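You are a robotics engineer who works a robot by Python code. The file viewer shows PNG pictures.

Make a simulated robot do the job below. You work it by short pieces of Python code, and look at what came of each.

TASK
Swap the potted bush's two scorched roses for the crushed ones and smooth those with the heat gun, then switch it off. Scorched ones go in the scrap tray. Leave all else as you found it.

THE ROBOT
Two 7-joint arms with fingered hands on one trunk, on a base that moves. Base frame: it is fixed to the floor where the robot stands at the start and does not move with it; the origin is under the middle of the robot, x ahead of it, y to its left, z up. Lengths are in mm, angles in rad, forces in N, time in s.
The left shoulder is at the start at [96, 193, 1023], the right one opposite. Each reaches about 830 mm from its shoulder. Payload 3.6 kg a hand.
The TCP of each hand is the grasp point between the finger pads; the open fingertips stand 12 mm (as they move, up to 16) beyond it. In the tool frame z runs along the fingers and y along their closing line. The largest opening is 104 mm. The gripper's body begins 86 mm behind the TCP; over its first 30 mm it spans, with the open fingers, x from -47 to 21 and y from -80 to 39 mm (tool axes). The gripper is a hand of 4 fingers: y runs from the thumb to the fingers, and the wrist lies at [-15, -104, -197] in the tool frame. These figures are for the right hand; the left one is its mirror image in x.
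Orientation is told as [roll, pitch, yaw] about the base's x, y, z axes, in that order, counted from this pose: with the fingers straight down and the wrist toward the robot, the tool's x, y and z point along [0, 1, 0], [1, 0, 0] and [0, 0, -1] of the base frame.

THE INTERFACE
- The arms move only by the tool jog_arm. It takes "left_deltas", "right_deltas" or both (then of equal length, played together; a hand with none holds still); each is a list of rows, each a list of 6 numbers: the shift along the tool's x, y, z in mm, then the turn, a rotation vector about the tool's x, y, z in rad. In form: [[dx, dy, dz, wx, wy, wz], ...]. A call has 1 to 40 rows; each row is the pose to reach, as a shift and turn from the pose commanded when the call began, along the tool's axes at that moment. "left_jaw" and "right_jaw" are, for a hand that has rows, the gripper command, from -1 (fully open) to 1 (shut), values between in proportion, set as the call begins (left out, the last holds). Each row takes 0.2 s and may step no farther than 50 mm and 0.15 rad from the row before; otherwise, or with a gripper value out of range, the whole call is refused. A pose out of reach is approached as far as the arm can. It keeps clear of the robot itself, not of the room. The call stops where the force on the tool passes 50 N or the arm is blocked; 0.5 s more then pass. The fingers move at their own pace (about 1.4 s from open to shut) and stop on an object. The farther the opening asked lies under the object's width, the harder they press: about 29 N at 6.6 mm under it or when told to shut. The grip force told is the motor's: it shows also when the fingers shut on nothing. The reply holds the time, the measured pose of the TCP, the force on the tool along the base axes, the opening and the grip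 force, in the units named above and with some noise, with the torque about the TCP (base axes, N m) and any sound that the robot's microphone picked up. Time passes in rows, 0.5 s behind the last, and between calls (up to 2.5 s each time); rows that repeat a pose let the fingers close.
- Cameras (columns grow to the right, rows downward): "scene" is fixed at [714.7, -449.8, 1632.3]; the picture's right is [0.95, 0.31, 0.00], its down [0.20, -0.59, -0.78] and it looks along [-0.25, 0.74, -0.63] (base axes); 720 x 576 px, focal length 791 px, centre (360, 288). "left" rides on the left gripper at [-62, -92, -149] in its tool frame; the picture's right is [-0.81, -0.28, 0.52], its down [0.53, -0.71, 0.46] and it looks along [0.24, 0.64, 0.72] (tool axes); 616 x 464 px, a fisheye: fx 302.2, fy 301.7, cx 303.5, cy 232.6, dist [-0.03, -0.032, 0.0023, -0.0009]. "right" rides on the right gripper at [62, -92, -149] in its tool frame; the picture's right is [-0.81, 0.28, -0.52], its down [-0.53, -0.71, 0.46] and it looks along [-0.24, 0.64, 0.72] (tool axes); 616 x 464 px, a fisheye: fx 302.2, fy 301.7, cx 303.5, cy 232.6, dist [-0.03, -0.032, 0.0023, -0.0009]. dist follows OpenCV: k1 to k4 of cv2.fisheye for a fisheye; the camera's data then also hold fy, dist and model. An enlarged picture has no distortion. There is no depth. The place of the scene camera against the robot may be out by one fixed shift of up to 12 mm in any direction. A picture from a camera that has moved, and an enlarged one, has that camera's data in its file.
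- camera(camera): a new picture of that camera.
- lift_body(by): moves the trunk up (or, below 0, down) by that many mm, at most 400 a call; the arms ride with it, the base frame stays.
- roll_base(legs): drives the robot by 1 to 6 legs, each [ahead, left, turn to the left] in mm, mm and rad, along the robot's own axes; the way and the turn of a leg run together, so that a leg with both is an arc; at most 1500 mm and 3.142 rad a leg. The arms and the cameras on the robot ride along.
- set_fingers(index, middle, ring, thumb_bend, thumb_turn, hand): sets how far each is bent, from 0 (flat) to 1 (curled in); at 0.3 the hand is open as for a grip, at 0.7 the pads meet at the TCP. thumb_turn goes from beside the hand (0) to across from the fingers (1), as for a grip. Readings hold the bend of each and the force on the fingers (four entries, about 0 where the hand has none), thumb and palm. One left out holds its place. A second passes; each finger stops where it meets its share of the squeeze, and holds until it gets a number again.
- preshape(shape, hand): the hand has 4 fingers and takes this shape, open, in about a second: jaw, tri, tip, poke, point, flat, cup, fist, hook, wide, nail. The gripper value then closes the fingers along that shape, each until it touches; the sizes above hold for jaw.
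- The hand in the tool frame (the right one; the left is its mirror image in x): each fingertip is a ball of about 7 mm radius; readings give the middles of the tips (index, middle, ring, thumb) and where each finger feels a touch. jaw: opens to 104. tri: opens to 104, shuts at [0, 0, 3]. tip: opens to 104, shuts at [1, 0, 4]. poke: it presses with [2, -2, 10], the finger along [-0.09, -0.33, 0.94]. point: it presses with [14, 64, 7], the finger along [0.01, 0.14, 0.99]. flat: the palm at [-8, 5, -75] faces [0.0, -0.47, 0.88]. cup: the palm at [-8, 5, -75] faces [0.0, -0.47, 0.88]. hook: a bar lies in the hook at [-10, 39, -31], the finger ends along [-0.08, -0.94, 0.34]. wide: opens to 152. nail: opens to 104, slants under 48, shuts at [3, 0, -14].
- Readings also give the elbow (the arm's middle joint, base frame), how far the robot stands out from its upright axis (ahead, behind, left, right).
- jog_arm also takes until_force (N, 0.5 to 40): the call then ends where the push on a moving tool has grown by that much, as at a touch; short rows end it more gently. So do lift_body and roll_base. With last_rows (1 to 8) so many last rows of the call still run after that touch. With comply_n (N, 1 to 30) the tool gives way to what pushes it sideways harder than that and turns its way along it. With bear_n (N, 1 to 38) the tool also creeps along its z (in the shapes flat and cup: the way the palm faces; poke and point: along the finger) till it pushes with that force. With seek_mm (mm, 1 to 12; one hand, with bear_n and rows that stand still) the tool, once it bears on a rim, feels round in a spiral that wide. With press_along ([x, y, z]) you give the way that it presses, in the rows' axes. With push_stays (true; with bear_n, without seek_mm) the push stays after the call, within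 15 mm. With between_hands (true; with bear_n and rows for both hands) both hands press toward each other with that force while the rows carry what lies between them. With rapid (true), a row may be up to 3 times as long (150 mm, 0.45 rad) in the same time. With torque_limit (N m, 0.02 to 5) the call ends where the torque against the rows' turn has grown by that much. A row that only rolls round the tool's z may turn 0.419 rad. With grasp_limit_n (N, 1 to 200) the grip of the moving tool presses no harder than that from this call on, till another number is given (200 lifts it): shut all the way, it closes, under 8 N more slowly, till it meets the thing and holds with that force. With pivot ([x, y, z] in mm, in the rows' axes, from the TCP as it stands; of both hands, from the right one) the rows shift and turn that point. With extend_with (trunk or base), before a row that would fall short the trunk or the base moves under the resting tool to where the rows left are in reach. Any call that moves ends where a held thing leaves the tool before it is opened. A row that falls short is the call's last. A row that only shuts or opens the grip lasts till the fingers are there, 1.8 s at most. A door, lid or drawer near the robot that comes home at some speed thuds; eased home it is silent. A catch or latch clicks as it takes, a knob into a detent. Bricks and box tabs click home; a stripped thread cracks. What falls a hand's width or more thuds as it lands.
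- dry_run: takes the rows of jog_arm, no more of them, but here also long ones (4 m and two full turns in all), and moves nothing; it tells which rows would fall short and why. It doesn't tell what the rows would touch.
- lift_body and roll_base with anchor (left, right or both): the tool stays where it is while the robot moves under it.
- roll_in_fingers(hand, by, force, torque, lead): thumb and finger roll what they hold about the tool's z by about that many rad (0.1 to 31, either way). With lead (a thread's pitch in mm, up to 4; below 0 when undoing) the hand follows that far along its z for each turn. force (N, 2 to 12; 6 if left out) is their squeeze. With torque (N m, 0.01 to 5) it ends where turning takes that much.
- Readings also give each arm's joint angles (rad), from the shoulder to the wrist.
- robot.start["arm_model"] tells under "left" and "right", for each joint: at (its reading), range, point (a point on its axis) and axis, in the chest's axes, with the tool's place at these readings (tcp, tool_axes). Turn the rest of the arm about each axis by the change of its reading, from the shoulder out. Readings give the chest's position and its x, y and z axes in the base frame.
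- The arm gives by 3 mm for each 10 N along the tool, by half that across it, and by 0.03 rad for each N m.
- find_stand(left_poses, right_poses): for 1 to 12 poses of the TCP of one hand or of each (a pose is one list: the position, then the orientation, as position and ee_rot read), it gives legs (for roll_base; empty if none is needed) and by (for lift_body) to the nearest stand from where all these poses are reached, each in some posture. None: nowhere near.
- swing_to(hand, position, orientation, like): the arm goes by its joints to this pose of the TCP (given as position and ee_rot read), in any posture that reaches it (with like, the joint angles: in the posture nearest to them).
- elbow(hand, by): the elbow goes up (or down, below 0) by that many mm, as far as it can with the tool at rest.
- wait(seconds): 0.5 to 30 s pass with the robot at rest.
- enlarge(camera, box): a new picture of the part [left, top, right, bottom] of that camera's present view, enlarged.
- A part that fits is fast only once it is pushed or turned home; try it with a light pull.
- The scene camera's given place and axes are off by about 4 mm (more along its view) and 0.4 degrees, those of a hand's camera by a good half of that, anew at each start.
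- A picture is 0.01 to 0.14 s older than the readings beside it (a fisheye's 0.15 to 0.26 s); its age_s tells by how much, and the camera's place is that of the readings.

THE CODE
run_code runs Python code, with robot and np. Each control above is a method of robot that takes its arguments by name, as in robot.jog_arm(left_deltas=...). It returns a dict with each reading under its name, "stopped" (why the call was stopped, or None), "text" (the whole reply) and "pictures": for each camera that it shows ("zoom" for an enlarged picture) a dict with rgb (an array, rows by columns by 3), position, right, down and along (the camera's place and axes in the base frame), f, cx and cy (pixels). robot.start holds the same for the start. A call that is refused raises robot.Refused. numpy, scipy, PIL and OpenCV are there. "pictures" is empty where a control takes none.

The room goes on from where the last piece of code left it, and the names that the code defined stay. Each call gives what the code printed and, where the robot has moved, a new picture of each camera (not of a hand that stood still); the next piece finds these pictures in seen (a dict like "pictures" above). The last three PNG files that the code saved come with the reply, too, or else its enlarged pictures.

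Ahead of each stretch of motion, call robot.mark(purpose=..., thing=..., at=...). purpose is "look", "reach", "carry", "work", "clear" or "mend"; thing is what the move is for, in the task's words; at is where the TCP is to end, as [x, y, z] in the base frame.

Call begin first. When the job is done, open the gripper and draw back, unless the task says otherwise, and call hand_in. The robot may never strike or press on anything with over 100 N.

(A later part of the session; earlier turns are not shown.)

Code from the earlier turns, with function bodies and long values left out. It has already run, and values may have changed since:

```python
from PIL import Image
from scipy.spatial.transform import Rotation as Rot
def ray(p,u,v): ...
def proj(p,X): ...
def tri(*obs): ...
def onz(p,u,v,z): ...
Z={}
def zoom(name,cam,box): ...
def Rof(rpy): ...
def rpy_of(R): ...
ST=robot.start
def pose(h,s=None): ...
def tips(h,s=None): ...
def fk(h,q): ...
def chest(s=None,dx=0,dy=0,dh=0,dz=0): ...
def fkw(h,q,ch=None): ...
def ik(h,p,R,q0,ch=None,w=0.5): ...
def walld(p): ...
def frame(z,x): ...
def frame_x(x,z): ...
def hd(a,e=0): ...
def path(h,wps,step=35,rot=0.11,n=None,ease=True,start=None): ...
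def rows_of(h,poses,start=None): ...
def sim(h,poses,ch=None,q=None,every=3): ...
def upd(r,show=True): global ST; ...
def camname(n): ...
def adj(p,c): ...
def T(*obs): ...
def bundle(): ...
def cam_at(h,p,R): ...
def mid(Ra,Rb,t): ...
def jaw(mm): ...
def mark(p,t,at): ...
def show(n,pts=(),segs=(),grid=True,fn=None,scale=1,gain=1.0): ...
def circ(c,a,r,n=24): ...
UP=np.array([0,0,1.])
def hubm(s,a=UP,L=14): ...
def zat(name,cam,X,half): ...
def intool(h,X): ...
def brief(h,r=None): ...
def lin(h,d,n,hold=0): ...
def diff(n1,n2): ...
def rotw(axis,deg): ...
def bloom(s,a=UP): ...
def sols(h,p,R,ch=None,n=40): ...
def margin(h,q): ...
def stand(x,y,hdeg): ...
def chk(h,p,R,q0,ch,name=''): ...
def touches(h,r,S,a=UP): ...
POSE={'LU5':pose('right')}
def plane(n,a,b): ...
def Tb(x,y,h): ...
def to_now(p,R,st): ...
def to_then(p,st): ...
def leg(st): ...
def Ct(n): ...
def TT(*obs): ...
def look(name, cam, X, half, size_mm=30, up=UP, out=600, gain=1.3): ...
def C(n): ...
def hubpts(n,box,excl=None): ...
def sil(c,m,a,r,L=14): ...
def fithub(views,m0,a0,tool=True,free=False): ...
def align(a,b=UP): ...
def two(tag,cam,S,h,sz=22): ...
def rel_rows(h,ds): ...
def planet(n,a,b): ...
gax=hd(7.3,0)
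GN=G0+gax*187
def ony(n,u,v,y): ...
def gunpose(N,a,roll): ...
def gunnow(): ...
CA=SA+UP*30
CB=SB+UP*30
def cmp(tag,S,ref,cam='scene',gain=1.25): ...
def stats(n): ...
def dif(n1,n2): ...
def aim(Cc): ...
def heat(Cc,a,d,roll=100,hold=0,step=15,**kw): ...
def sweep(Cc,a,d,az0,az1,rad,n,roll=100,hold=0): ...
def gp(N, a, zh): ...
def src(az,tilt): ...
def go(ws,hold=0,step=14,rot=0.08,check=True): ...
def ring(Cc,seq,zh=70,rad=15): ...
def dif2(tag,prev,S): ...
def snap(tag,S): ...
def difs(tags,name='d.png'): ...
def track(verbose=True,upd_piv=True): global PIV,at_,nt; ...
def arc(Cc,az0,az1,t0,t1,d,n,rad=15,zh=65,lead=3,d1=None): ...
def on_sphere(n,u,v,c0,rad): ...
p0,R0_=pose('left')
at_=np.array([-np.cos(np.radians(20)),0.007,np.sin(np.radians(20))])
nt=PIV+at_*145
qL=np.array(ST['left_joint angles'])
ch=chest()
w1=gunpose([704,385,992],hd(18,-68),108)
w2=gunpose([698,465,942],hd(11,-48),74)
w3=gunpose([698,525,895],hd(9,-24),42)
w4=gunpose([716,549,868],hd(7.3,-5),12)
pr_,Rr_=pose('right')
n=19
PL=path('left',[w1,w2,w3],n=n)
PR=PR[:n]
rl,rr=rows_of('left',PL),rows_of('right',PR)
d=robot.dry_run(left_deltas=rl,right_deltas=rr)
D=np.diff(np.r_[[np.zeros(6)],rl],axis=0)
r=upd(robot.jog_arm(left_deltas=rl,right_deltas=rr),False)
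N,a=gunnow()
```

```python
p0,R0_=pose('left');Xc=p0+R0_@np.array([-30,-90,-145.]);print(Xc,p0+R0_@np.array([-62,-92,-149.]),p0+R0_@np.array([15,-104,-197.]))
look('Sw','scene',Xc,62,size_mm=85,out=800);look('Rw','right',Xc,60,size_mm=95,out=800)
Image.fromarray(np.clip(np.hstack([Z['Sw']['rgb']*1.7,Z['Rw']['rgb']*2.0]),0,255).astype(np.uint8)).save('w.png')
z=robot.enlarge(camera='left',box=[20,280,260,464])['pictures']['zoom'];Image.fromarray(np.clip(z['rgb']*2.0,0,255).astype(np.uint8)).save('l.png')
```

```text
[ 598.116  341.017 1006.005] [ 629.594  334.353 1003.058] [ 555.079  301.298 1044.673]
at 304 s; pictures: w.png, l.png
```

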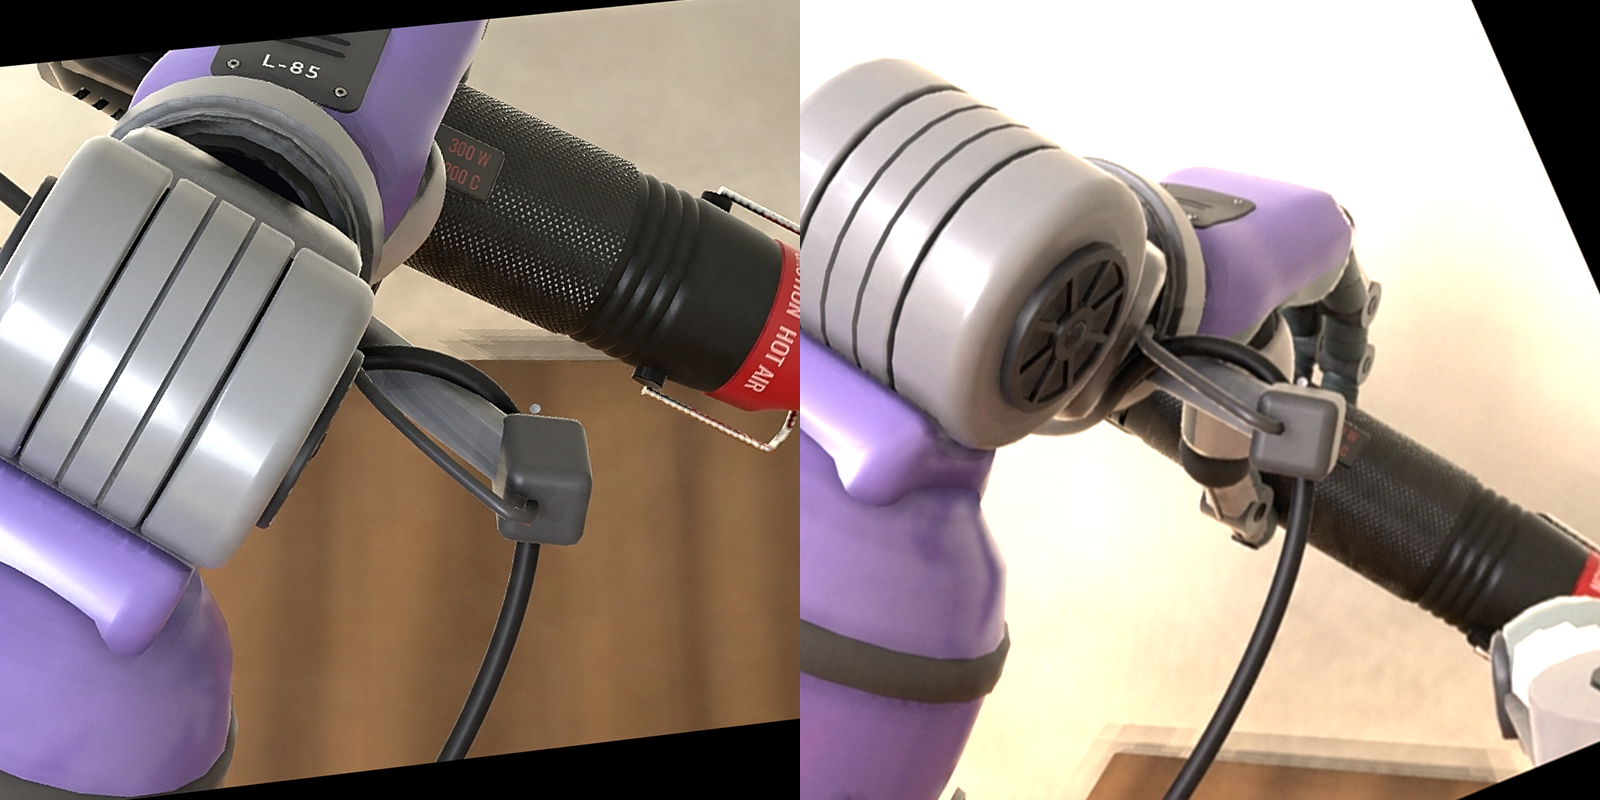

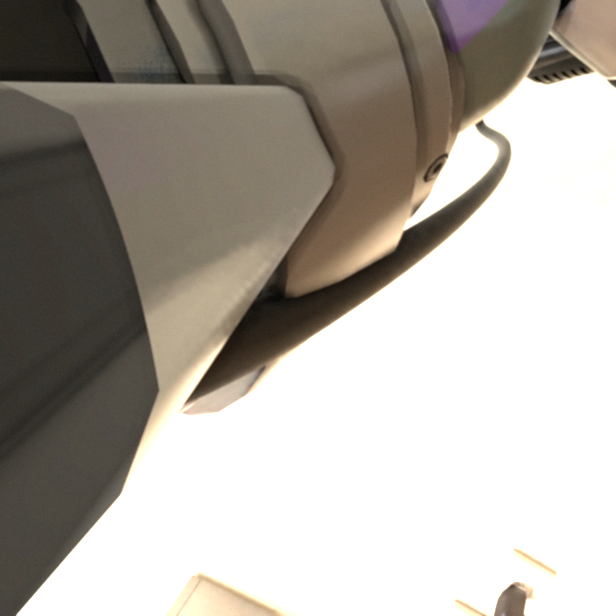

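```python
WR=np.array([15,-104,-197.])
def byg(g,h,wr):
    g=np.array(g,float);g/=np.linalg.norm(g);R=align(g,-UP);z=R[:,2]
    R=rotw(UP,h-np.degrees(np.arctan2(z[1],z[0])))@R
    return np.array(wr,float)-R@WR,R
def report(P,every=3,q=None):
    q=np.array(ST['left_joint angles']) if q is None else q;ch=chest()
    for i,(p_,R_) in enumerate(P):
        q,e=ik('left',p_,R_,q,ch)
        if i%every==0 or i==len(P)-1:
            N=p_+R_@nt;a=R_@at_;pts=fkw('left',q,ch)[2];dj=[np.linalg.norm((c_-N)-a*max((c_-N)@a,0)) for c_ in (CA,CB)]
            print(i,'e%.0f m%.2f q6 %.2f'%(e,margin('left',q),q[5]),'el',np.round(pts[3]),'tcp',np.round(p_),'N',np.round(N),np.round(a,2),'jet',np.round(dj),'tbl %.0f'%((N[2]-780)/max(-a[2],1e-3)),'g',np.round(-R_[2],2))
    return q
print(-R0_[2],np.degrees(np.arctan2(R0_[1,2],R0_[0,2])))
W=[byg((-0.70,-0.36,0.60),92,(520,270,1125)),byg((-0.95,-0.29,0.05),84,(480,255,1080)),byg((-0.75,-0.56,-0.35),80,(460,262,1000))]
PU=path('left',W,step=25,rot=0.11);print(len(PU));q=report(PU,2)
W2=[byg((-0.45,-0.89,0.0),86,(445,285,990)),byg((-0.08,-0.72,0.68),92,(520,310,1035)),gunpose([716,549,868],hd(7.3,-5),12)]
PV=path('left',W2,step=25,rot=0.11,start=PU[-1]);print(len(PV));q=report(PV,3,q)
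```

```text
[-0.151 -0.611  0.777] 96.15104430281018
22
0 e0 m0.44 q6 -1.57 el [406. 228. 809.] tcp [578. 499. 959.] N [701. 507. 886.] [ 0.86  0.05 -0.51] jet [141. 187.] tbl 207 g [-0.2  -0.61  0.77]
2 e0 m0.43 q6 -1.57 el [408. 232. 813.] tcp [588. 487. 972.] N [704. 485. 887.] [ 0.81 -0.02 -0.59] jet [145. 178.] tbl 180 g [-0.3  -0.6   0.74]
4 e0 m0.41 q6 -1.59 el [411. 238. 819.] tcp [598. 476. 986.] N [702. 463. 889.] [ 0.73 -0.09 -0.68] jet [153. 173.] tbl 159 g [-0.41 -0.58  0.71]
6 e0 m0.38 q6 -1.63 el [415. 247. 829.] tcp [ 607.  464. 1003.] N [694. 442. 892.] [ 0.61 -0.16 -0.78] jet [165. 173.] tbl 144 g [-0.53 -0.52  0.67]
8 e0 m0.31 q6 -1.69 el [419. 261. 844.] tcp [ 612.  454. 1023.] N [677. 425. 898.] [ 0.45 -0.21 -0.87] jet [182. 181.] tbl 136 g [-0.65 -0.42  0.63]
10 e0 m0.32 q6 -1.68 el [410. 276. 847.] tcp [ 613.  448. 1044.] N [660. 431. 910.] [ 0.33 -0.12 -0.94] jet [185. 189.] tbl 138 g [-0.78 -0.37  0.5 ]
12 e0 m0.34 q6 -1.57 el [384. 296. 838.] tcp [ 609.  445. 1065.] N [648. 456. 928.] [ 0.27  0.08 -0.96] jet [175. 193.] tbl 154 g [-0.89 -0.35  0.29]
14 e0 m0.27 q6 -1.44 el [353. 317. 832.] tcp [ 605.  442. 1083.] N [638. 479. 949.] [ 0.23  0.26 -0.94] jet [169. 200.] tbl 180 g [-0.95 -0.3   0.09]
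16 e0 m0.22 q6 -1.23 el [323. 320. 815.] tcp [ 599.  435. 1096.] N [649. 489. 973.] [ 0.34  0.38 -0.86] jet [145. 188.] tbl 224 g [-0.92 -0.39 -0.07]
18 e0 m0.19 q6 -1.02 el [301. 313. 798.] tcp [ 592.  425. 1106.] N [658. 490. 996.] [ 0.46  0.45 -0.76] jet [116. 173.] tbl 283 g [-0.86 -0.48 -0.19]
20 e0 m0.19 q6 -0.83 el [286. 300. 782.] tcp [ 584.  415. 1113.] N [ 663.  488. 1018.] [ 0.55  0.5  -0.67] jet [ 88. 159.] tbl 358 g [-0.79 -0.54 -0.3 ]
21 e0 m0.19 q6 -0.74 el [281. 291. 774.] tcp [ 580.  410. 1116.] N [ 665.  485. 1028.] [ 0.59  0.52 -0.61] jet [ 75. 153.] tbl 404 g [-0.75 -0.56 -0.35]
22
0 e0 m0.18 q6 -0.72 el [280. 281. 767.] tcp [ 569.  420. 1112.] N [ 658.  491. 1025.] [ 0.62  0.5  -0.61] jet [ 79. 159.] tbl 403 g [-0.73 -0.61 -0.31]
3 e0 m0.17 q6 -0.70 el [285. 250. 751.] tcp [ 537.  450. 1098.] N [ 639.  508. 1016.] [ 0.71  0.41 -0.57] jet [ 89. 174.] tbl 412 g [-0.62 -0.76 -0.18]
6 e0 m0.19 q6 -0.70 el [314. 208. 744.] tcp [ 519.  478. 1075.] N [ 636.  522. 1005.] [ 0.82  0.31 -0.49] jet [ 82. 173.] tbl 459 g [-0.45 -0.89  0.01]
9 e0 m0.30 q6 -0.87 el [375. 171. 765.] tcp [ 524.  504. 1037.] N [647. 538. 971.] [ 0.86  0.24 -0.46] jet [ 99. 184.] tbl 415 g [-0.29 -0.9   0.32]
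12 e0 m0.35 q6 -1.05 el [424. 149. 800.] tcp [535. 522. 988.] N [664. 548. 931.] [ 0.9   0.18 -0.4 ] jet [118. 197.] tbl 374 g [-0.13 -0.78  0.61]
15 e0 m0.30 q6 -1.20 el [453. 143. 832.] tcp [548. 527. 945.] N [684. 547. 903.] [ 0.95  0.14 -0.29] jet [124. 197.] tbl 418 g [ 0.05 -0.59  0.81]
18 e0 m0.30 q6 -1.29 el [468. 145. 854.] tcp [562. 530. 910.] N [702. 547. 884.] [ 0.98  0.12 -0.18] jet [129. 198.] tbl 573 g [ 0.19 -0.38  0.9 ]
21 e0 m0.30 q6 -1.36 el [477. 152. 870.] tcp [574. 530. 880.] N [716. 549. 868.] [ 0.99  0.13 -0.09] jet [136. 202.] tbl 1010 g [ 0.29 -0.2   0.94]
at 304 s; pictures: none, as the robot has not moved
```

```python
W=[byg((-0.70,-0.36,0.60),92,(515,270,1135)),byg((-0.95,-0.29,0.05),85,(475,255,1085)),byg((-0.75,-0.56,-0.35),84,(455,262,1000))]
PU=path('left',W,step=25,rot=0.115);rows=rows_of('left',PU);d=robot.dry_run(left_deltas=rows);print(len(rows),d['text'][:200])
D=np.diff(np.r_[[np.zeros(6)],rows],axis=0);print(np.linalg.norm(D[:,:3],axis=1).max(),np.linalg.norm(D[:,3:],axis=1).max())
assert 'every row is in reach' in d['text']
mark('mend','heat gun',PU[-1][0]);r=upd(robot.jog_arm(left_deltas=rows),False);brief('left',r);print(r['left_elbow'],r['left_joint angles'])
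p0,R0_=pose('left');Xc=p0+R0_@np.array([-30,-90,-145.])
look('Sw','scene',Xc,130,size_mm=170,out=800);look('Rw','right',Xc,100,size_mm=170,out=800)
Image.fromarray(np.clip(np.hstack([Z['Sw']['rgb']*1.5,Z['Rw']['rgb']*1.7]),0,255).astype(np.uint8)).save('w.png')
```

```text
21 every row is in reach
left fingertips at the last pose, as now bent (base frame): [[588.0, 415.0, 1127.0], [577.0, 412.0, 1141.0], [567.0, 404.0, 1152.0], [541.0, 429.0, 1102.0]]
12.531656779227381 0.13460601675083078
left t 308.7 pos [562.8, 417.7, 1116.3] F [-0.8, -0.2, -0.2] meanF None M [0.04, 0.01, -0.05] open 36.6 28.8 ff [16.0, 7.2, 3.6, 0.0, 27.0, 0.0] 
  tips [[-4.6, 26.9, 3.8], [11.1, 27.0, 2.2], [25.9, 25.1, 0.2], [-1.3, -28.4, 3.7]] touch [[-5.0, 22.8, 2.7], [10.9, 22.6, 2.9], [26.1, 21.9, -2.1], [-2.2, -23.2, 1.8]] stopped None
[274.1, 291.1, 770.4] [0.901, 0.529, 0.169, 2.344, -0.77, -0.78, -0.469]
at 309 s; pictures: scene, left, w.png
```

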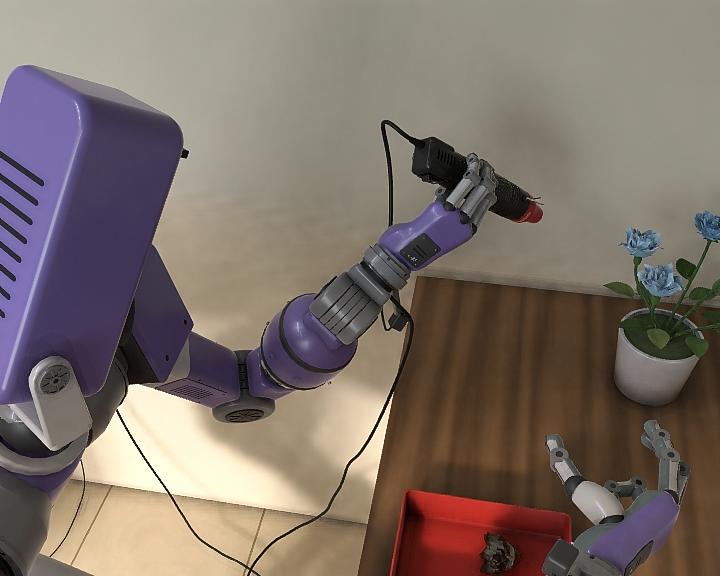

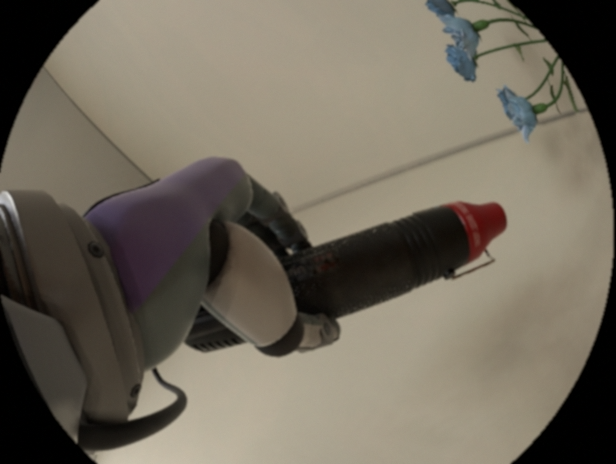

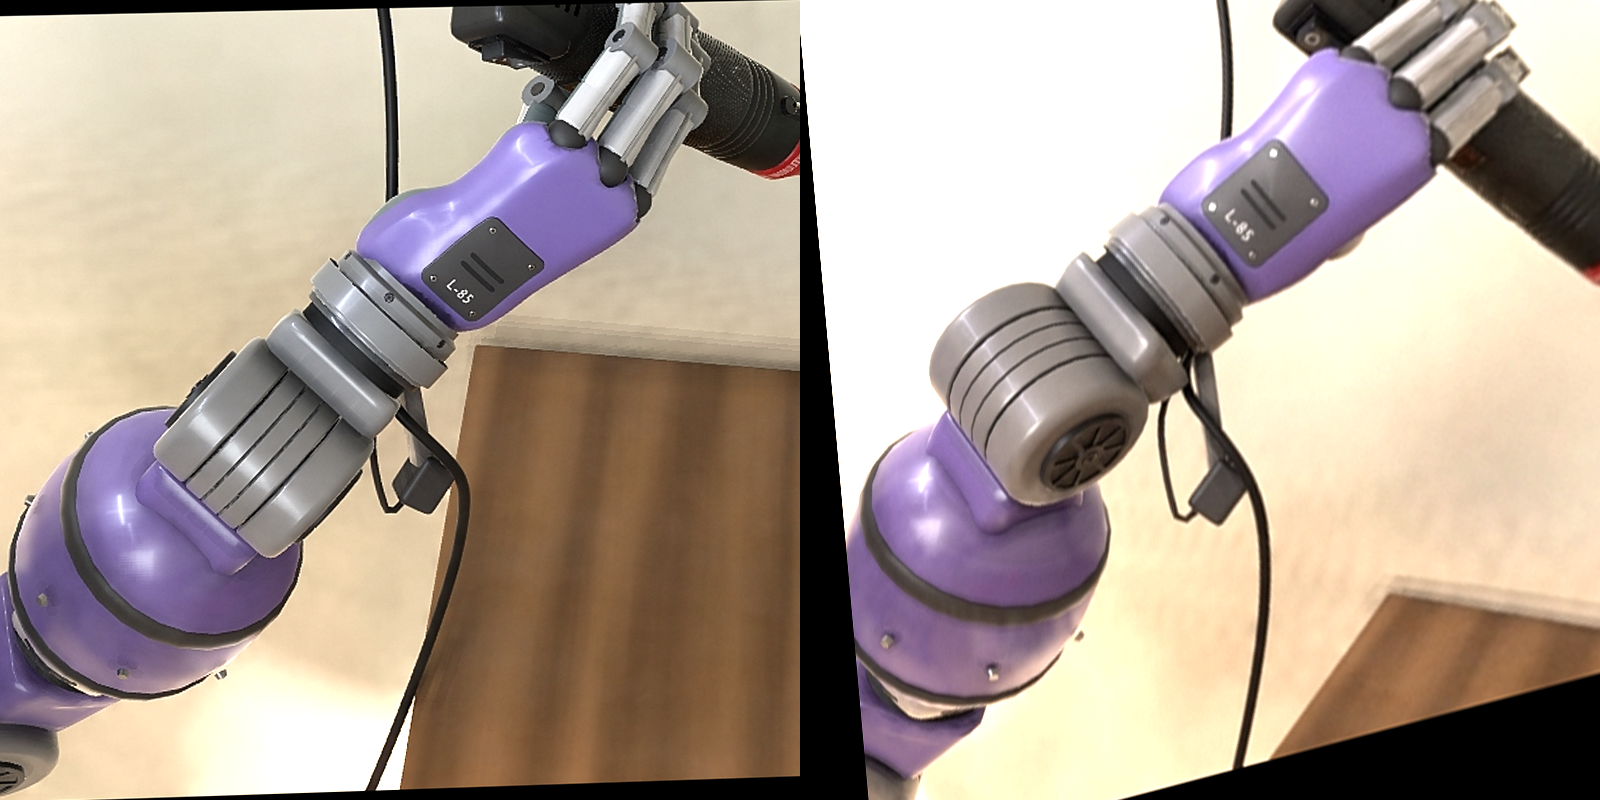

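```python
def tl_(X): return np.round(R0_.T@(X-p0),0)
def curve3(pS,pR):
    # match two picture polylines by the epipolar constraint
    out=[]
    pR=np.array(pR,float);t=np.linspace(0,len(pR)-1,120);pr=np.c_[np.interp(t,range(len(pR)),pR[:,0]),np.interp(t,range(len(pR)),pR[:,1])]
    for u,v in pS:
        best=min((T(('Sw',u,v),('Rw',a,b)) for a,b in pr),key=lambda x:max(x[1]));out.append(best)
    return out
Xc_,e=T(('Sw',424,487),('Rw',418,492));print('camera',np.round(Xc_),tl_(Xc_),e)
Xb,e=T(('Sw',412,395),('Rw',402,368));print('bracket root',np.round(Xb),tl_(Xb),e)
for X_,e in curve3([(402,414),(425,437),(450,462),(464,495),(457,550),(430,640),(400,720)],[(388,388),(405,415),(432,447),(453,480),(464,540),(462,620),(450,710),(440,765)]): print(np.round(X_),tl_(X_),e)
look('Sv','scene',Xb,35,size_mm=55,out=700);look('Rv','right',Xb,35,size_mm=55,out=700)
Image.fromarray(np.clip(np.hstack([Z['Sv']['rgb']*1.7,Z['Rv']['rgb']*1.9]),0,255).astype(np.uint8)).save('w.png')
z=robot.enlarge(camera='left',box=[20,280,260,464])['pictures']['zoom'];Image.fromarray(np.clip(z['rgb']*1.6,0,255).astype(np.uint8)).save('l.png')
```

```text
camera [512. 305. 957.] [ -64.  -96. -166.] [1.1, 1.1]
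bracket root [ 507.  300. 1010.] [ -20.  -68. -152.] [0.7, 0.7]
[469. 422. 895.] [-110. -198.  -83.] [0.1, 0.1]
[513. 299. 989.] [ -38.  -75. -160.] [0.0, 0.0]
[525. 292. 984.] [ -49.  -66. -168.] [0.0, 0.0]
[ 543.  245. 1009.] [ -30.  -25. -200.] [0.0, 0.0]
[520. 331. 898.] [-119. -129. -161.] [0.3, 0.3]
[503. 346. 822.] [-169. -189. -176.] [0.2, 0.2]
[509. 310. 819.] [-167. -176. -211.] [13.3, 13.3]
at 309 s; pictures: w.png, l.png
```

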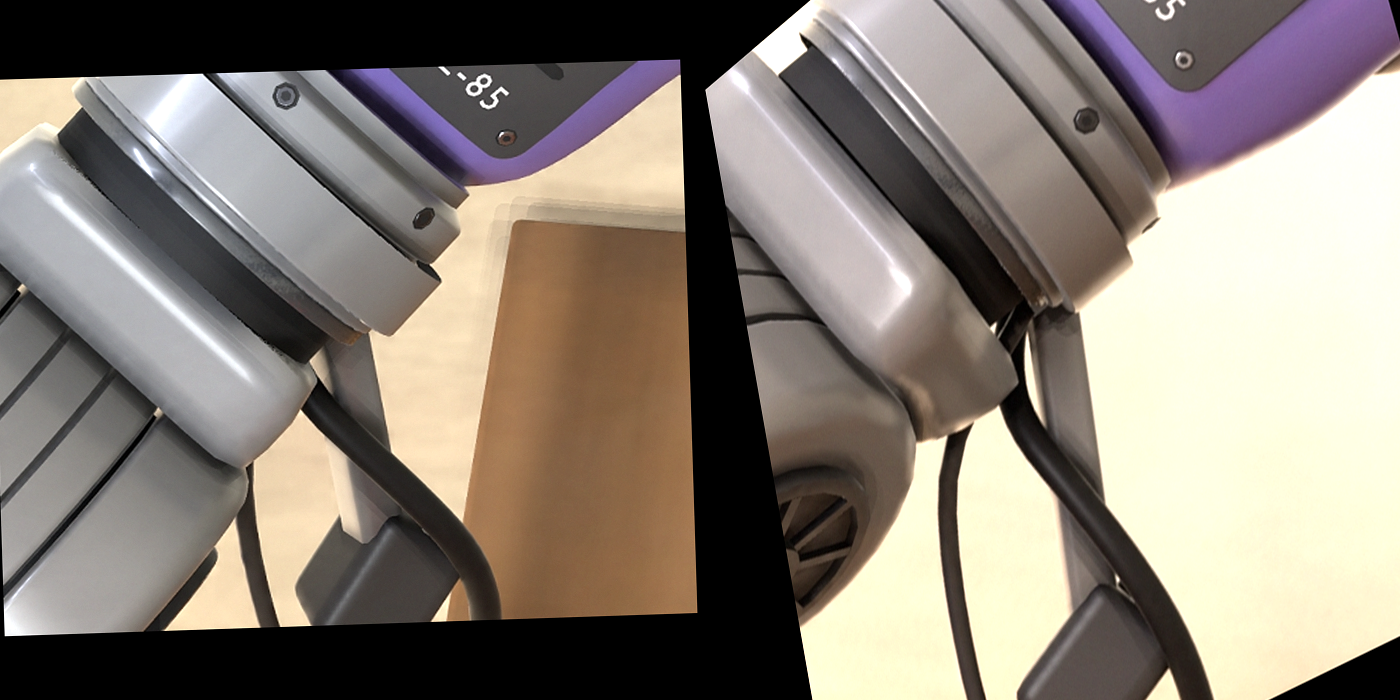

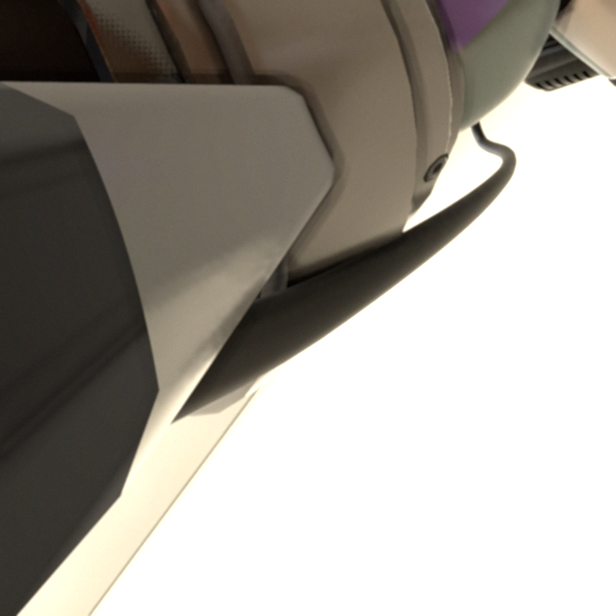

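```python
track();b=np.array([-0.81,-0.52,-0.26]);b/=np.linalg.norm(b)
e1=np.array([0,0.66,-0.75]);e1-=b*(e1@b);e1/=np.linalg.norm(e1);e2=np.cross(b,e1);e2*=np.sign(e2@np.array([0,-0.75,-0.66]))
def cone(th,ph): th,ph=np.radians([th,ph]);return b*np.cos(th)+np.sin(th)*(e1*np.cos(ph)+e2*np.sin(ph))
print(cone(36,5),cone(36,50),cone(34,95),cone(34,140))
W=[byg(cone(36,5),84,(470,275,1010)),byg(cone(36,50),84,(468,280,985)),byg(cone(34,95),86,(466,285,975))]
PU=path('left',W,step=25,rot=0.1);print(len(PU));q=report(PU,2)
rows=rows_of('left',PU);d=robot.dry_run(left_deltas=rows);print(d['text'][:300])
```

```text
track [('Ltrk', 207, 226, 21.5), ('Strk', 181, 244, 21.6), ('Rtrk', 201, 240, 22.8)] [-134.356   -4.012   49.229] [0.7, 1.3, 1.2] nt [-134.356   -4.012   49.229] at [-0.938 -0.032  0.344]
[-0.7   -0.108 -0.706] [-0.447 -0.477 -0.757] [-0.35  -0.805 -0.48 ] [-0.416 -0.907 -0.069]
20
0 e0 m0.19 q6 -0.78 el [276. 299. 778.] tcp [ 568.  417. 1120.] N [ 648.  500. 1034.] [ 0.55  0.58 -0.6 ] jet [ 97. 179.] tbl 425 g [-0.76 -0.51 -0.39]
2 e0 m0.22 q6 -0.78 el [275. 313. 789.] tcp [ 577.  416. 1128.] N [ 645.  510. 1045.] [ 0.47  0.66 -0.58] jet [115. 194.] tbl 458 g [-0.77 -0.42 -0.47]
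4 e0 m0.24 q6 -0.79 el [271. 331. 804.] tcp [ 584.  412. 1136.] N [ 638.  520. 1060.] [ 0.38  0.76 -0.53] jet [139. 211.] tbl 523 g [-0.77 -0.31 -0.56]
6 e0 m0.25 q6 -0.81 el [262. 351. 823.] tcp [ 589.  405. 1146.] N [ 626.  527. 1081.] [ 0.26  0.85 -0.46] jet [172. 232.] tbl 657 g [-0.73 -0.17 -0.67]
8 e0 m0.25 q6 -0.69 el [258. 348. 819.] tcp [ 587.  393. 1157.] N [ 635.  516. 1102.] [ 0.33  0.86 -0.39] jet [164. 227.] tbl 831 g [-0.67 -0.2  -0.72]
10 e0 m0.24 q6 -0.48 el [269. 317. 790.] tcp [ 576.  369. 1169.] N [ 652.  482. 1125.] [ 0.53  0.79 -0.31] jet [130. 198.] tbl 1106 g [-0.59 -0.33 -0.73]
12 e0 m0.24 q6 -0.09 el [305. 237. 752.] tcp [ 562.  352. 1176.] N [ 661.  451. 1146.] [ 0.69  0.69 -0.21] jet [126. 176.] tbl 1718 g [-0.49 -0.44 -0.75]
14 e0 m0.24 q6 0.09 el [339. 173. 745.] tcp [ 552.  355. 1175.] N [ 663.  441. 1148.] [ 0.77  0.6  -0.19] jet [124. 161.] tbl 1952 g [-0.44 -0.57 -0.7 ]
16 e0 m0.25 q6 0.11 el [353. 144. 748.] tcp [ 542.  374. 1166.] N [ 661.  449. 1138.] [ 0.82  0.53 -0.2 ] jet [112. 150.] tbl 1816 g [-0.41 -0.68 -0.6 ]
18 e0 m0.26 q6 0.11 el [362. 129. 752.] tcp [ 534.  398. 1154.] N [ 658.  464. 1127.] [ 0.86  0.47 -0.19] jet [103. 147.] tbl 1790 g [-0.37 -0.77 -0.52]
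19 e0 m0.27 q6 0.11 el [366. 126. 754.] tcp [ 530.  411. 1148.] N [ 656.  473. 1121.] [ 0.88  0.44 -0.19] jet [ 99. 147.] tbl 1805 g [-0.35 -0.8  -0.48]
every row is in reach
left fingertips at the last pose, as now bent (base frame): [[545.0, 403.0, 1169.0], [530.0, 400.0, 1174.0], [514.0, 396.0, 1178.0], [521.0, 427.0, 1126.0]]
at 309 s; pictures: scene, trk.png
```

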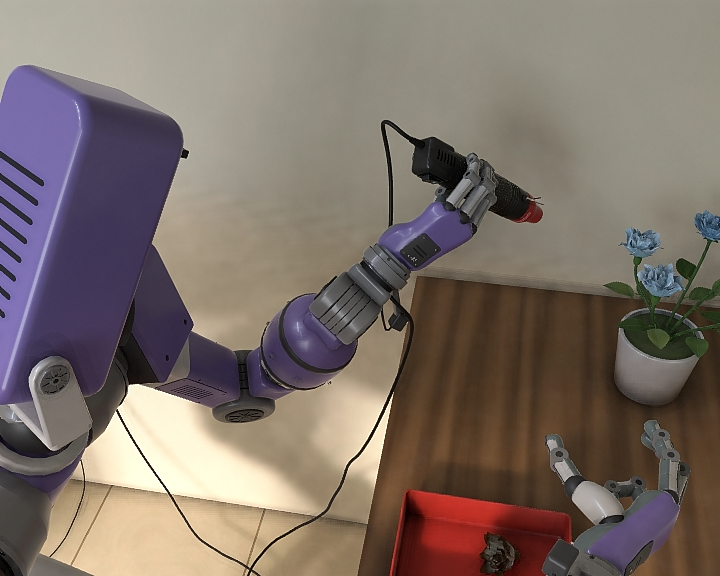

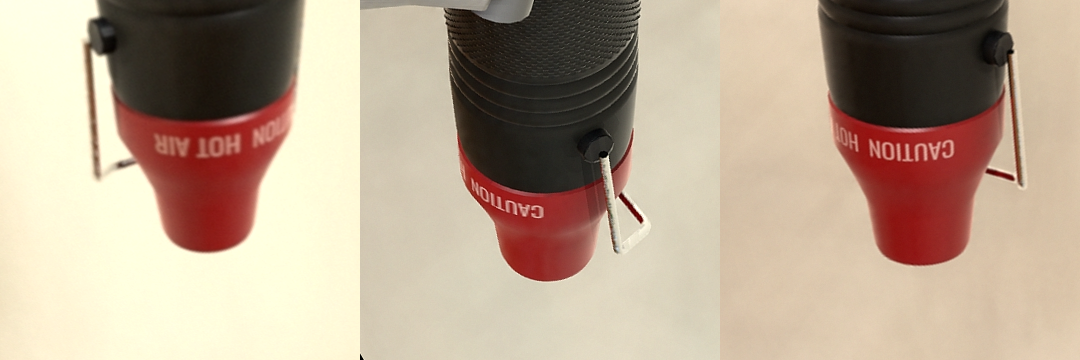

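```python
W=[byg(cone(36,5),84,(470,275,1010)),byg(cone(37,42),86,(468,282,990))]
PU=path('left',W,step=25,rot=0.115);rows=rows_of('left',PU);d=robot.dry_run(left_deltas=rows);print(len(rows),d['text'][:40])
D=np.diff(np.r_[[np.zeros(6)],rows],axis=0);print(np.linalg.norm(D[:,:3],axis=1).max(),np.linalg.norm(D[:,3:],axis=1).max())
assert 'every row is in reach' in d['text']
mark('mend','heat gun',PU[-1][0]);r=upd(robot.jog_arm(left_deltas=rows),False);brief('left',r);print(r['left_elbow'],r['left_joint angles'])
def wrist_look():
    global p0,R0_
    p0,R0_=pose('left');Xc=p0+R0_@np.array([-30,-90,-145.])
    look('Sw','scene',Xc,110,size_mm=140,out=800);look('Rw','right',Xc,90,size_mm=140,out=800)
    Image.fromarray(np.clip(np.hstack([Z['Sw']['rgb']*1.5,Z['Rw']['rgb']*1.7]),0,255).astype(np.uint8)).save('w.png')
wrist_look()
```

```text
12 every row is in reach
left fingertips at
12.230178154659312 0.12601217603669151
left t 312.6 pos [561.6, 354.9, 1180.4] F [-0.1, 0.1, -3.1] meanF None M [-0.06, 0.03, -0.03] open 35.8 29.3 ff [15.7, 6.5, 4.6, 0.0, 26.4, 0.0] 
  tips [[-4.9, 26.2, 3.7], [11.5, 27.4, 3.3], [25.9, 25.1, 0.2], [0.9, -27.6, 3.1]] touch [[-5.5, 22.6, 3.0], [12.3, 21.9, 3.5], [25.8, 21.1, -1.0], [0.6, -23.0, 1.8]] stopped None
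[296.7, 255.4, 759.0] [0.944, 0.37, 0.269, 2.255, -1.346, -0.124, -0.222]
at 313 s; pictures: scene, left, w.png
```

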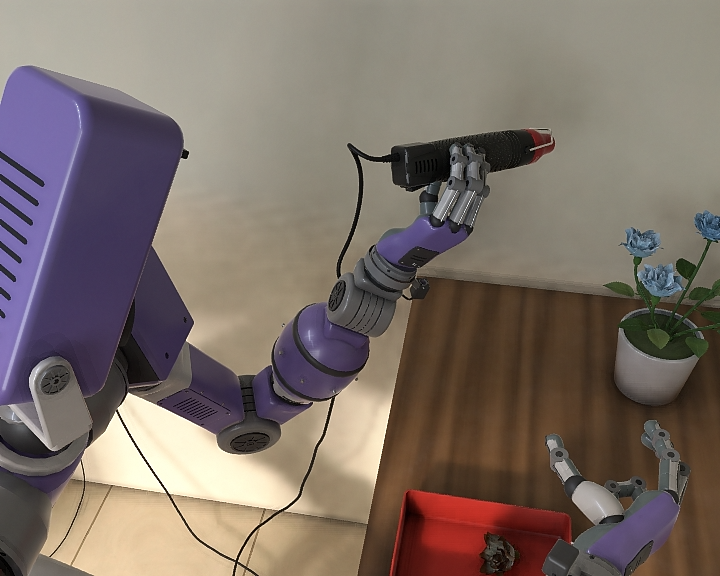

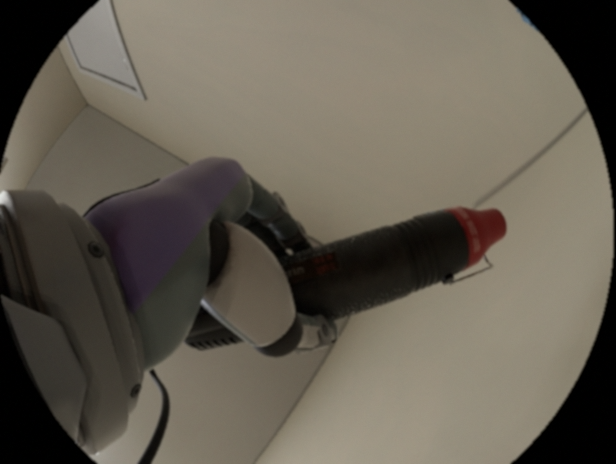

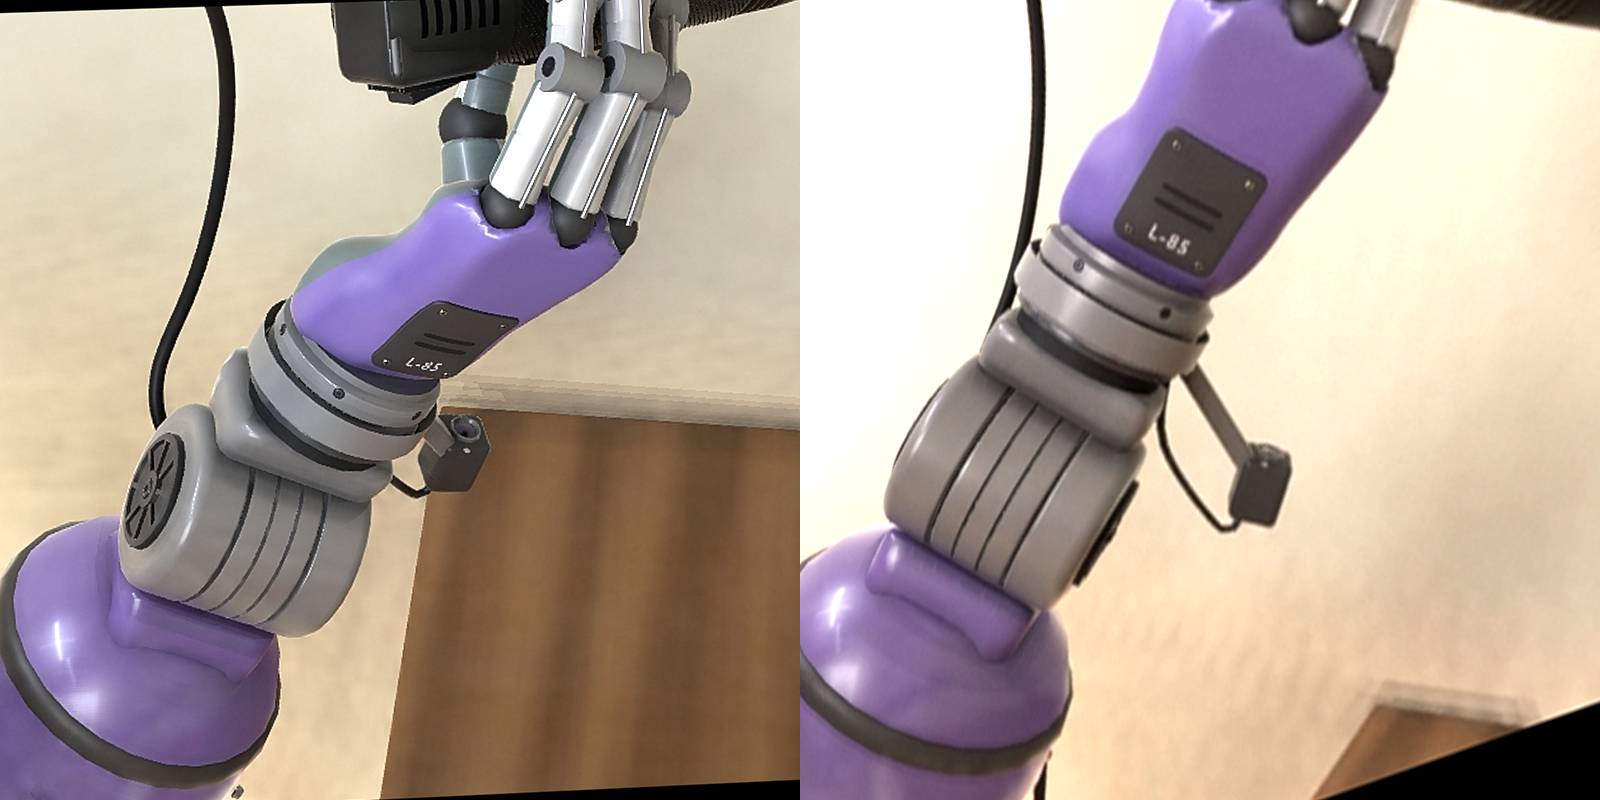

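```python
pL,RL_=POSE['Ltrk'];pc,e=T(('Strk',238,148),('Rtrk',276,49));v=RL_.T@(pc-pL)-nt;print(v@at_,e);v-=at_*(v@at_);print(v,np.linalg.norm(v))
ez=np.array([0,0,1.])-at_*at_[2];ez/=np.linalg.norm(ez);ey=np.cross(ez,-at_);print('roll in hand',np.degrees(np.arctan2(v@ez,v@ey)))
track();N,a=gunnow()
look('Sk','scene',N-a*190,50,size_mm=60,out=600);look('Rk','right',N-a*190,40,size_mm=60,out=600)
Image.fromarray(np.clip(np.hstack([Z['Sk']['rgb']*1.9,Z['Rk']['rgb']*2.0]),0,255).astype(np.uint8)).save('k.png')
W=[byg((-0.33,-0.92,-0.18),88,(462,300,985)),byg((-0.05,-0.75,0.64),94,(512,320,1030)),gunpose([712,549,862],hd(7.3,-3),8)]
PV=path('left',W,step=25,rot=0.115);print(len(PV));q=report(PV,3);chk('left',*gunpose(GN,gax,0),q,chest(),'place')
```

```text
-59.45170390929417 [1.2, 1.2]
[-1.445 25.73  -1.552] 25.817422271074122
roll in hand -3.6706442687210443
track [('Ltrk', 166, 216, 21.1), ('Strk', 193, 220, 20.2), ('Rtrk', 192, 213, 21.4)] [-131.489   -4.747   52.638] [0.8, 1.3, 0.7] nt [-131.489   -4.747   52.638] at [-0.928 -0.037  0.371]
26
0 e0 m0.26 q6 -0.09 el [308. 235. 752.] tcp [ 556.  367. 1177.] N [ 649.  471. 1150.] [ 0.65  0.74 -0.19] jet [148. 204.] tbl 1963 g [-0.48 -0.46 -0.74]
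3 e0 m0.27 q6 -0.04 el [333. 190. 747.] tcp [ 540.  404. 1162.] N [ 642.  496. 1128.] [ 0.72  0.65 -0.25] jet [128. 199.] tbl 1416 g [-0.48 -0.63 -0.61]
6 e0 m0.28 q6 -0.15 el [343. 174. 748.] tcp [ 524.  444. 1139.] N [ 637.  519. 1100.] [ 0.8   0.53 -0.28] jet [105. 191.] tbl 1139 g [-0.43 -0.8  -0.41]
9 e0 m0.29 q6 -0.34 el [362. 159. 755.] tcp [ 517.  480. 1106.] N [ 642.  536. 1067.] [ 0.88  0.39 -0.28] jet [ 80. 178.] tbl 1021 g [-0.32 -0.94 -0.13]
12 e0 m0.27 q6 -0.55 el [411. 125. 786.] tcp [ 518.  515. 1055.] N [ 643.  564. 1012.] [ 0.89  0.35 -0.31] jet [ 94. 199.] tbl 753 g [-0.2  -0.95  0.23]
15 e0 m0.20 q6 -0.78 el [449. 111. 825.] tcp [518. 536. 997.] N [646. 579. 953.] [ 0.9   0.3  -0.32] jet [125. 222.] tbl 545 g [-0.08 -0.82  0.56]
18 e0 m0.17 q6 -0.97 el [473. 109. 859.] tcp [525. 537. 949.] N [658. 569. 913.] [ 0.94  0.22 -0.26] jet [132. 219.] tbl 516 g [ 0.06 -0.62  0.78]
21 e0 m0.18 q6 -1.11 el [487. 117. 885.] tcp [544. 536. 911.] N [682. 559. 887.] [ 0.97  0.16 -0.17] jet [133. 210.] tbl 645 g [ 0.19 -0.4   0.9 ]
24 e0 m0.21 q6 -1.21 el [496. 128. 904.] tcp [565. 532. 879.] N [705. 552. 868.] [ 0.99  0.13 -0.08] jet [137. 206.] tbl 1095 g [ 0.3  -0.2   0.93]
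25 e0 m0.22 q6 -1.24 el [497. 132. 909.] tcp [572. 530. 869.] N [712. 549. 862.] [ 0.99  0.13 -0.05] jet [140. 205.] tbl 1567 g [ 0.32 -0.13  0.94]
   place left e0.0 m0.25 [ 1.75 -0.15  1.19  1.75 -0.93 -1.22  0.27] el [491. 142. 895.] wr [511. 417. 982.] wall [490. 221.]
at 313 s; pictures: trk.png, k.png
```

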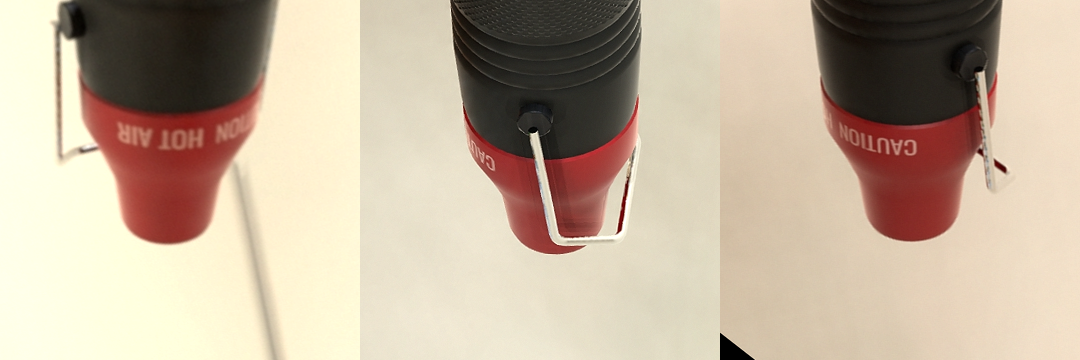

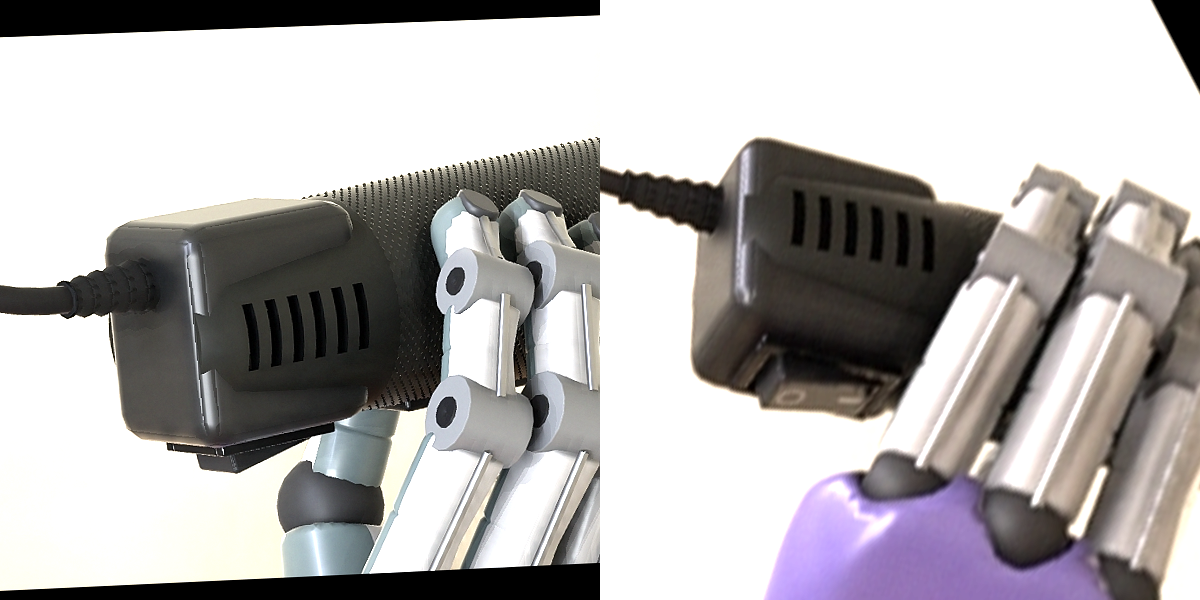

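```python
W=[byg((-0.33,-0.92,-0.18),86,(458,300,985)),byg((-0.05,-0.75,0.64),90,(505,322,1030)),gunpose([716,550.5,850],hd(7.3,-2),4)]
PV=path('left',W,step=25,rot=0.113);rows=rows_of('left',PV);d=robot.dry_run(left_deltas=rows);print(len(rows),d['text'][:200])
D=np.diff(np.r_[[np.zeros(6)],rows],axis=0);print(np.linalg.norm(D[:,:3],axis=1).max(),np.linalg.norm(D[:,3:],axis=1).max())
assert 'every row is in reach' in d['text'] and np.linalg.norm(D[:,3:],axis=1).max()<0.149
mark('carry','heat gun',PV[-1][0]);r=upd(robot.jog_arm(left_deltas=rows),False);brief('left',r);print(r['left_elbow'],r['left_joint angles'])
track();N,a=gunnow();print(N,a)
look('Sk','scene',N-a*150,150,size_mm=200,out=900);Image.fromarray(np.clip(Z['Sk']['rgb']*1.6,0,255).astype(np.uint8)).save('k.png')
```

```text
27 every row is in reach
left fingertips at the last pose, as now bent (base frame): [[579.0, 560.0, 854.0], [563.0, 558.0, 848.0], [548.0, 555.0, 846.0], [581.0, 506.0, 849.0]]
22.170768077695893 0.13069333875093234
left t 320.0 pos [576.3, 532.9, 853.4] F [0.0, 0.3, -1.4] meanF None M [0.01, 0.02, 0.01] open 35.3 28.7 ff [16.3, 6.7, 3.1, 0.1, 26.2, 0.1] 
  tips [[-5.1, 25.9, 2.8], [11.5, 27.4, 3.3], [27.6, 26.2, 0.3], [1.5, -26.9, 3.2]] touch [[-5.0, 22.5, 3.9], [12.0, 22.2, 3.1], [27.4, 21.9, -3.4], [1.4, -23.8, 1.8]] stopped None
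[416.0, 225.9, 817.7] [1.393, 0.19, 0.628, 1.789, -0.623, -1.677, 0.641]
track [('Ltrk', 174, 225, 23.2), ('Strk', 174, 247, 23.9)] [-132.06    -3.981   56.572] [0.7, 0.7] nt [-132.06    -3.981   56.572] at [-0.919 -0.032  0.392]
[718.396 553.206 846.14 ] [ 0.989  0.137 -0.049]
at 320 s; pictures: scene, left, trk.png, k.png
```

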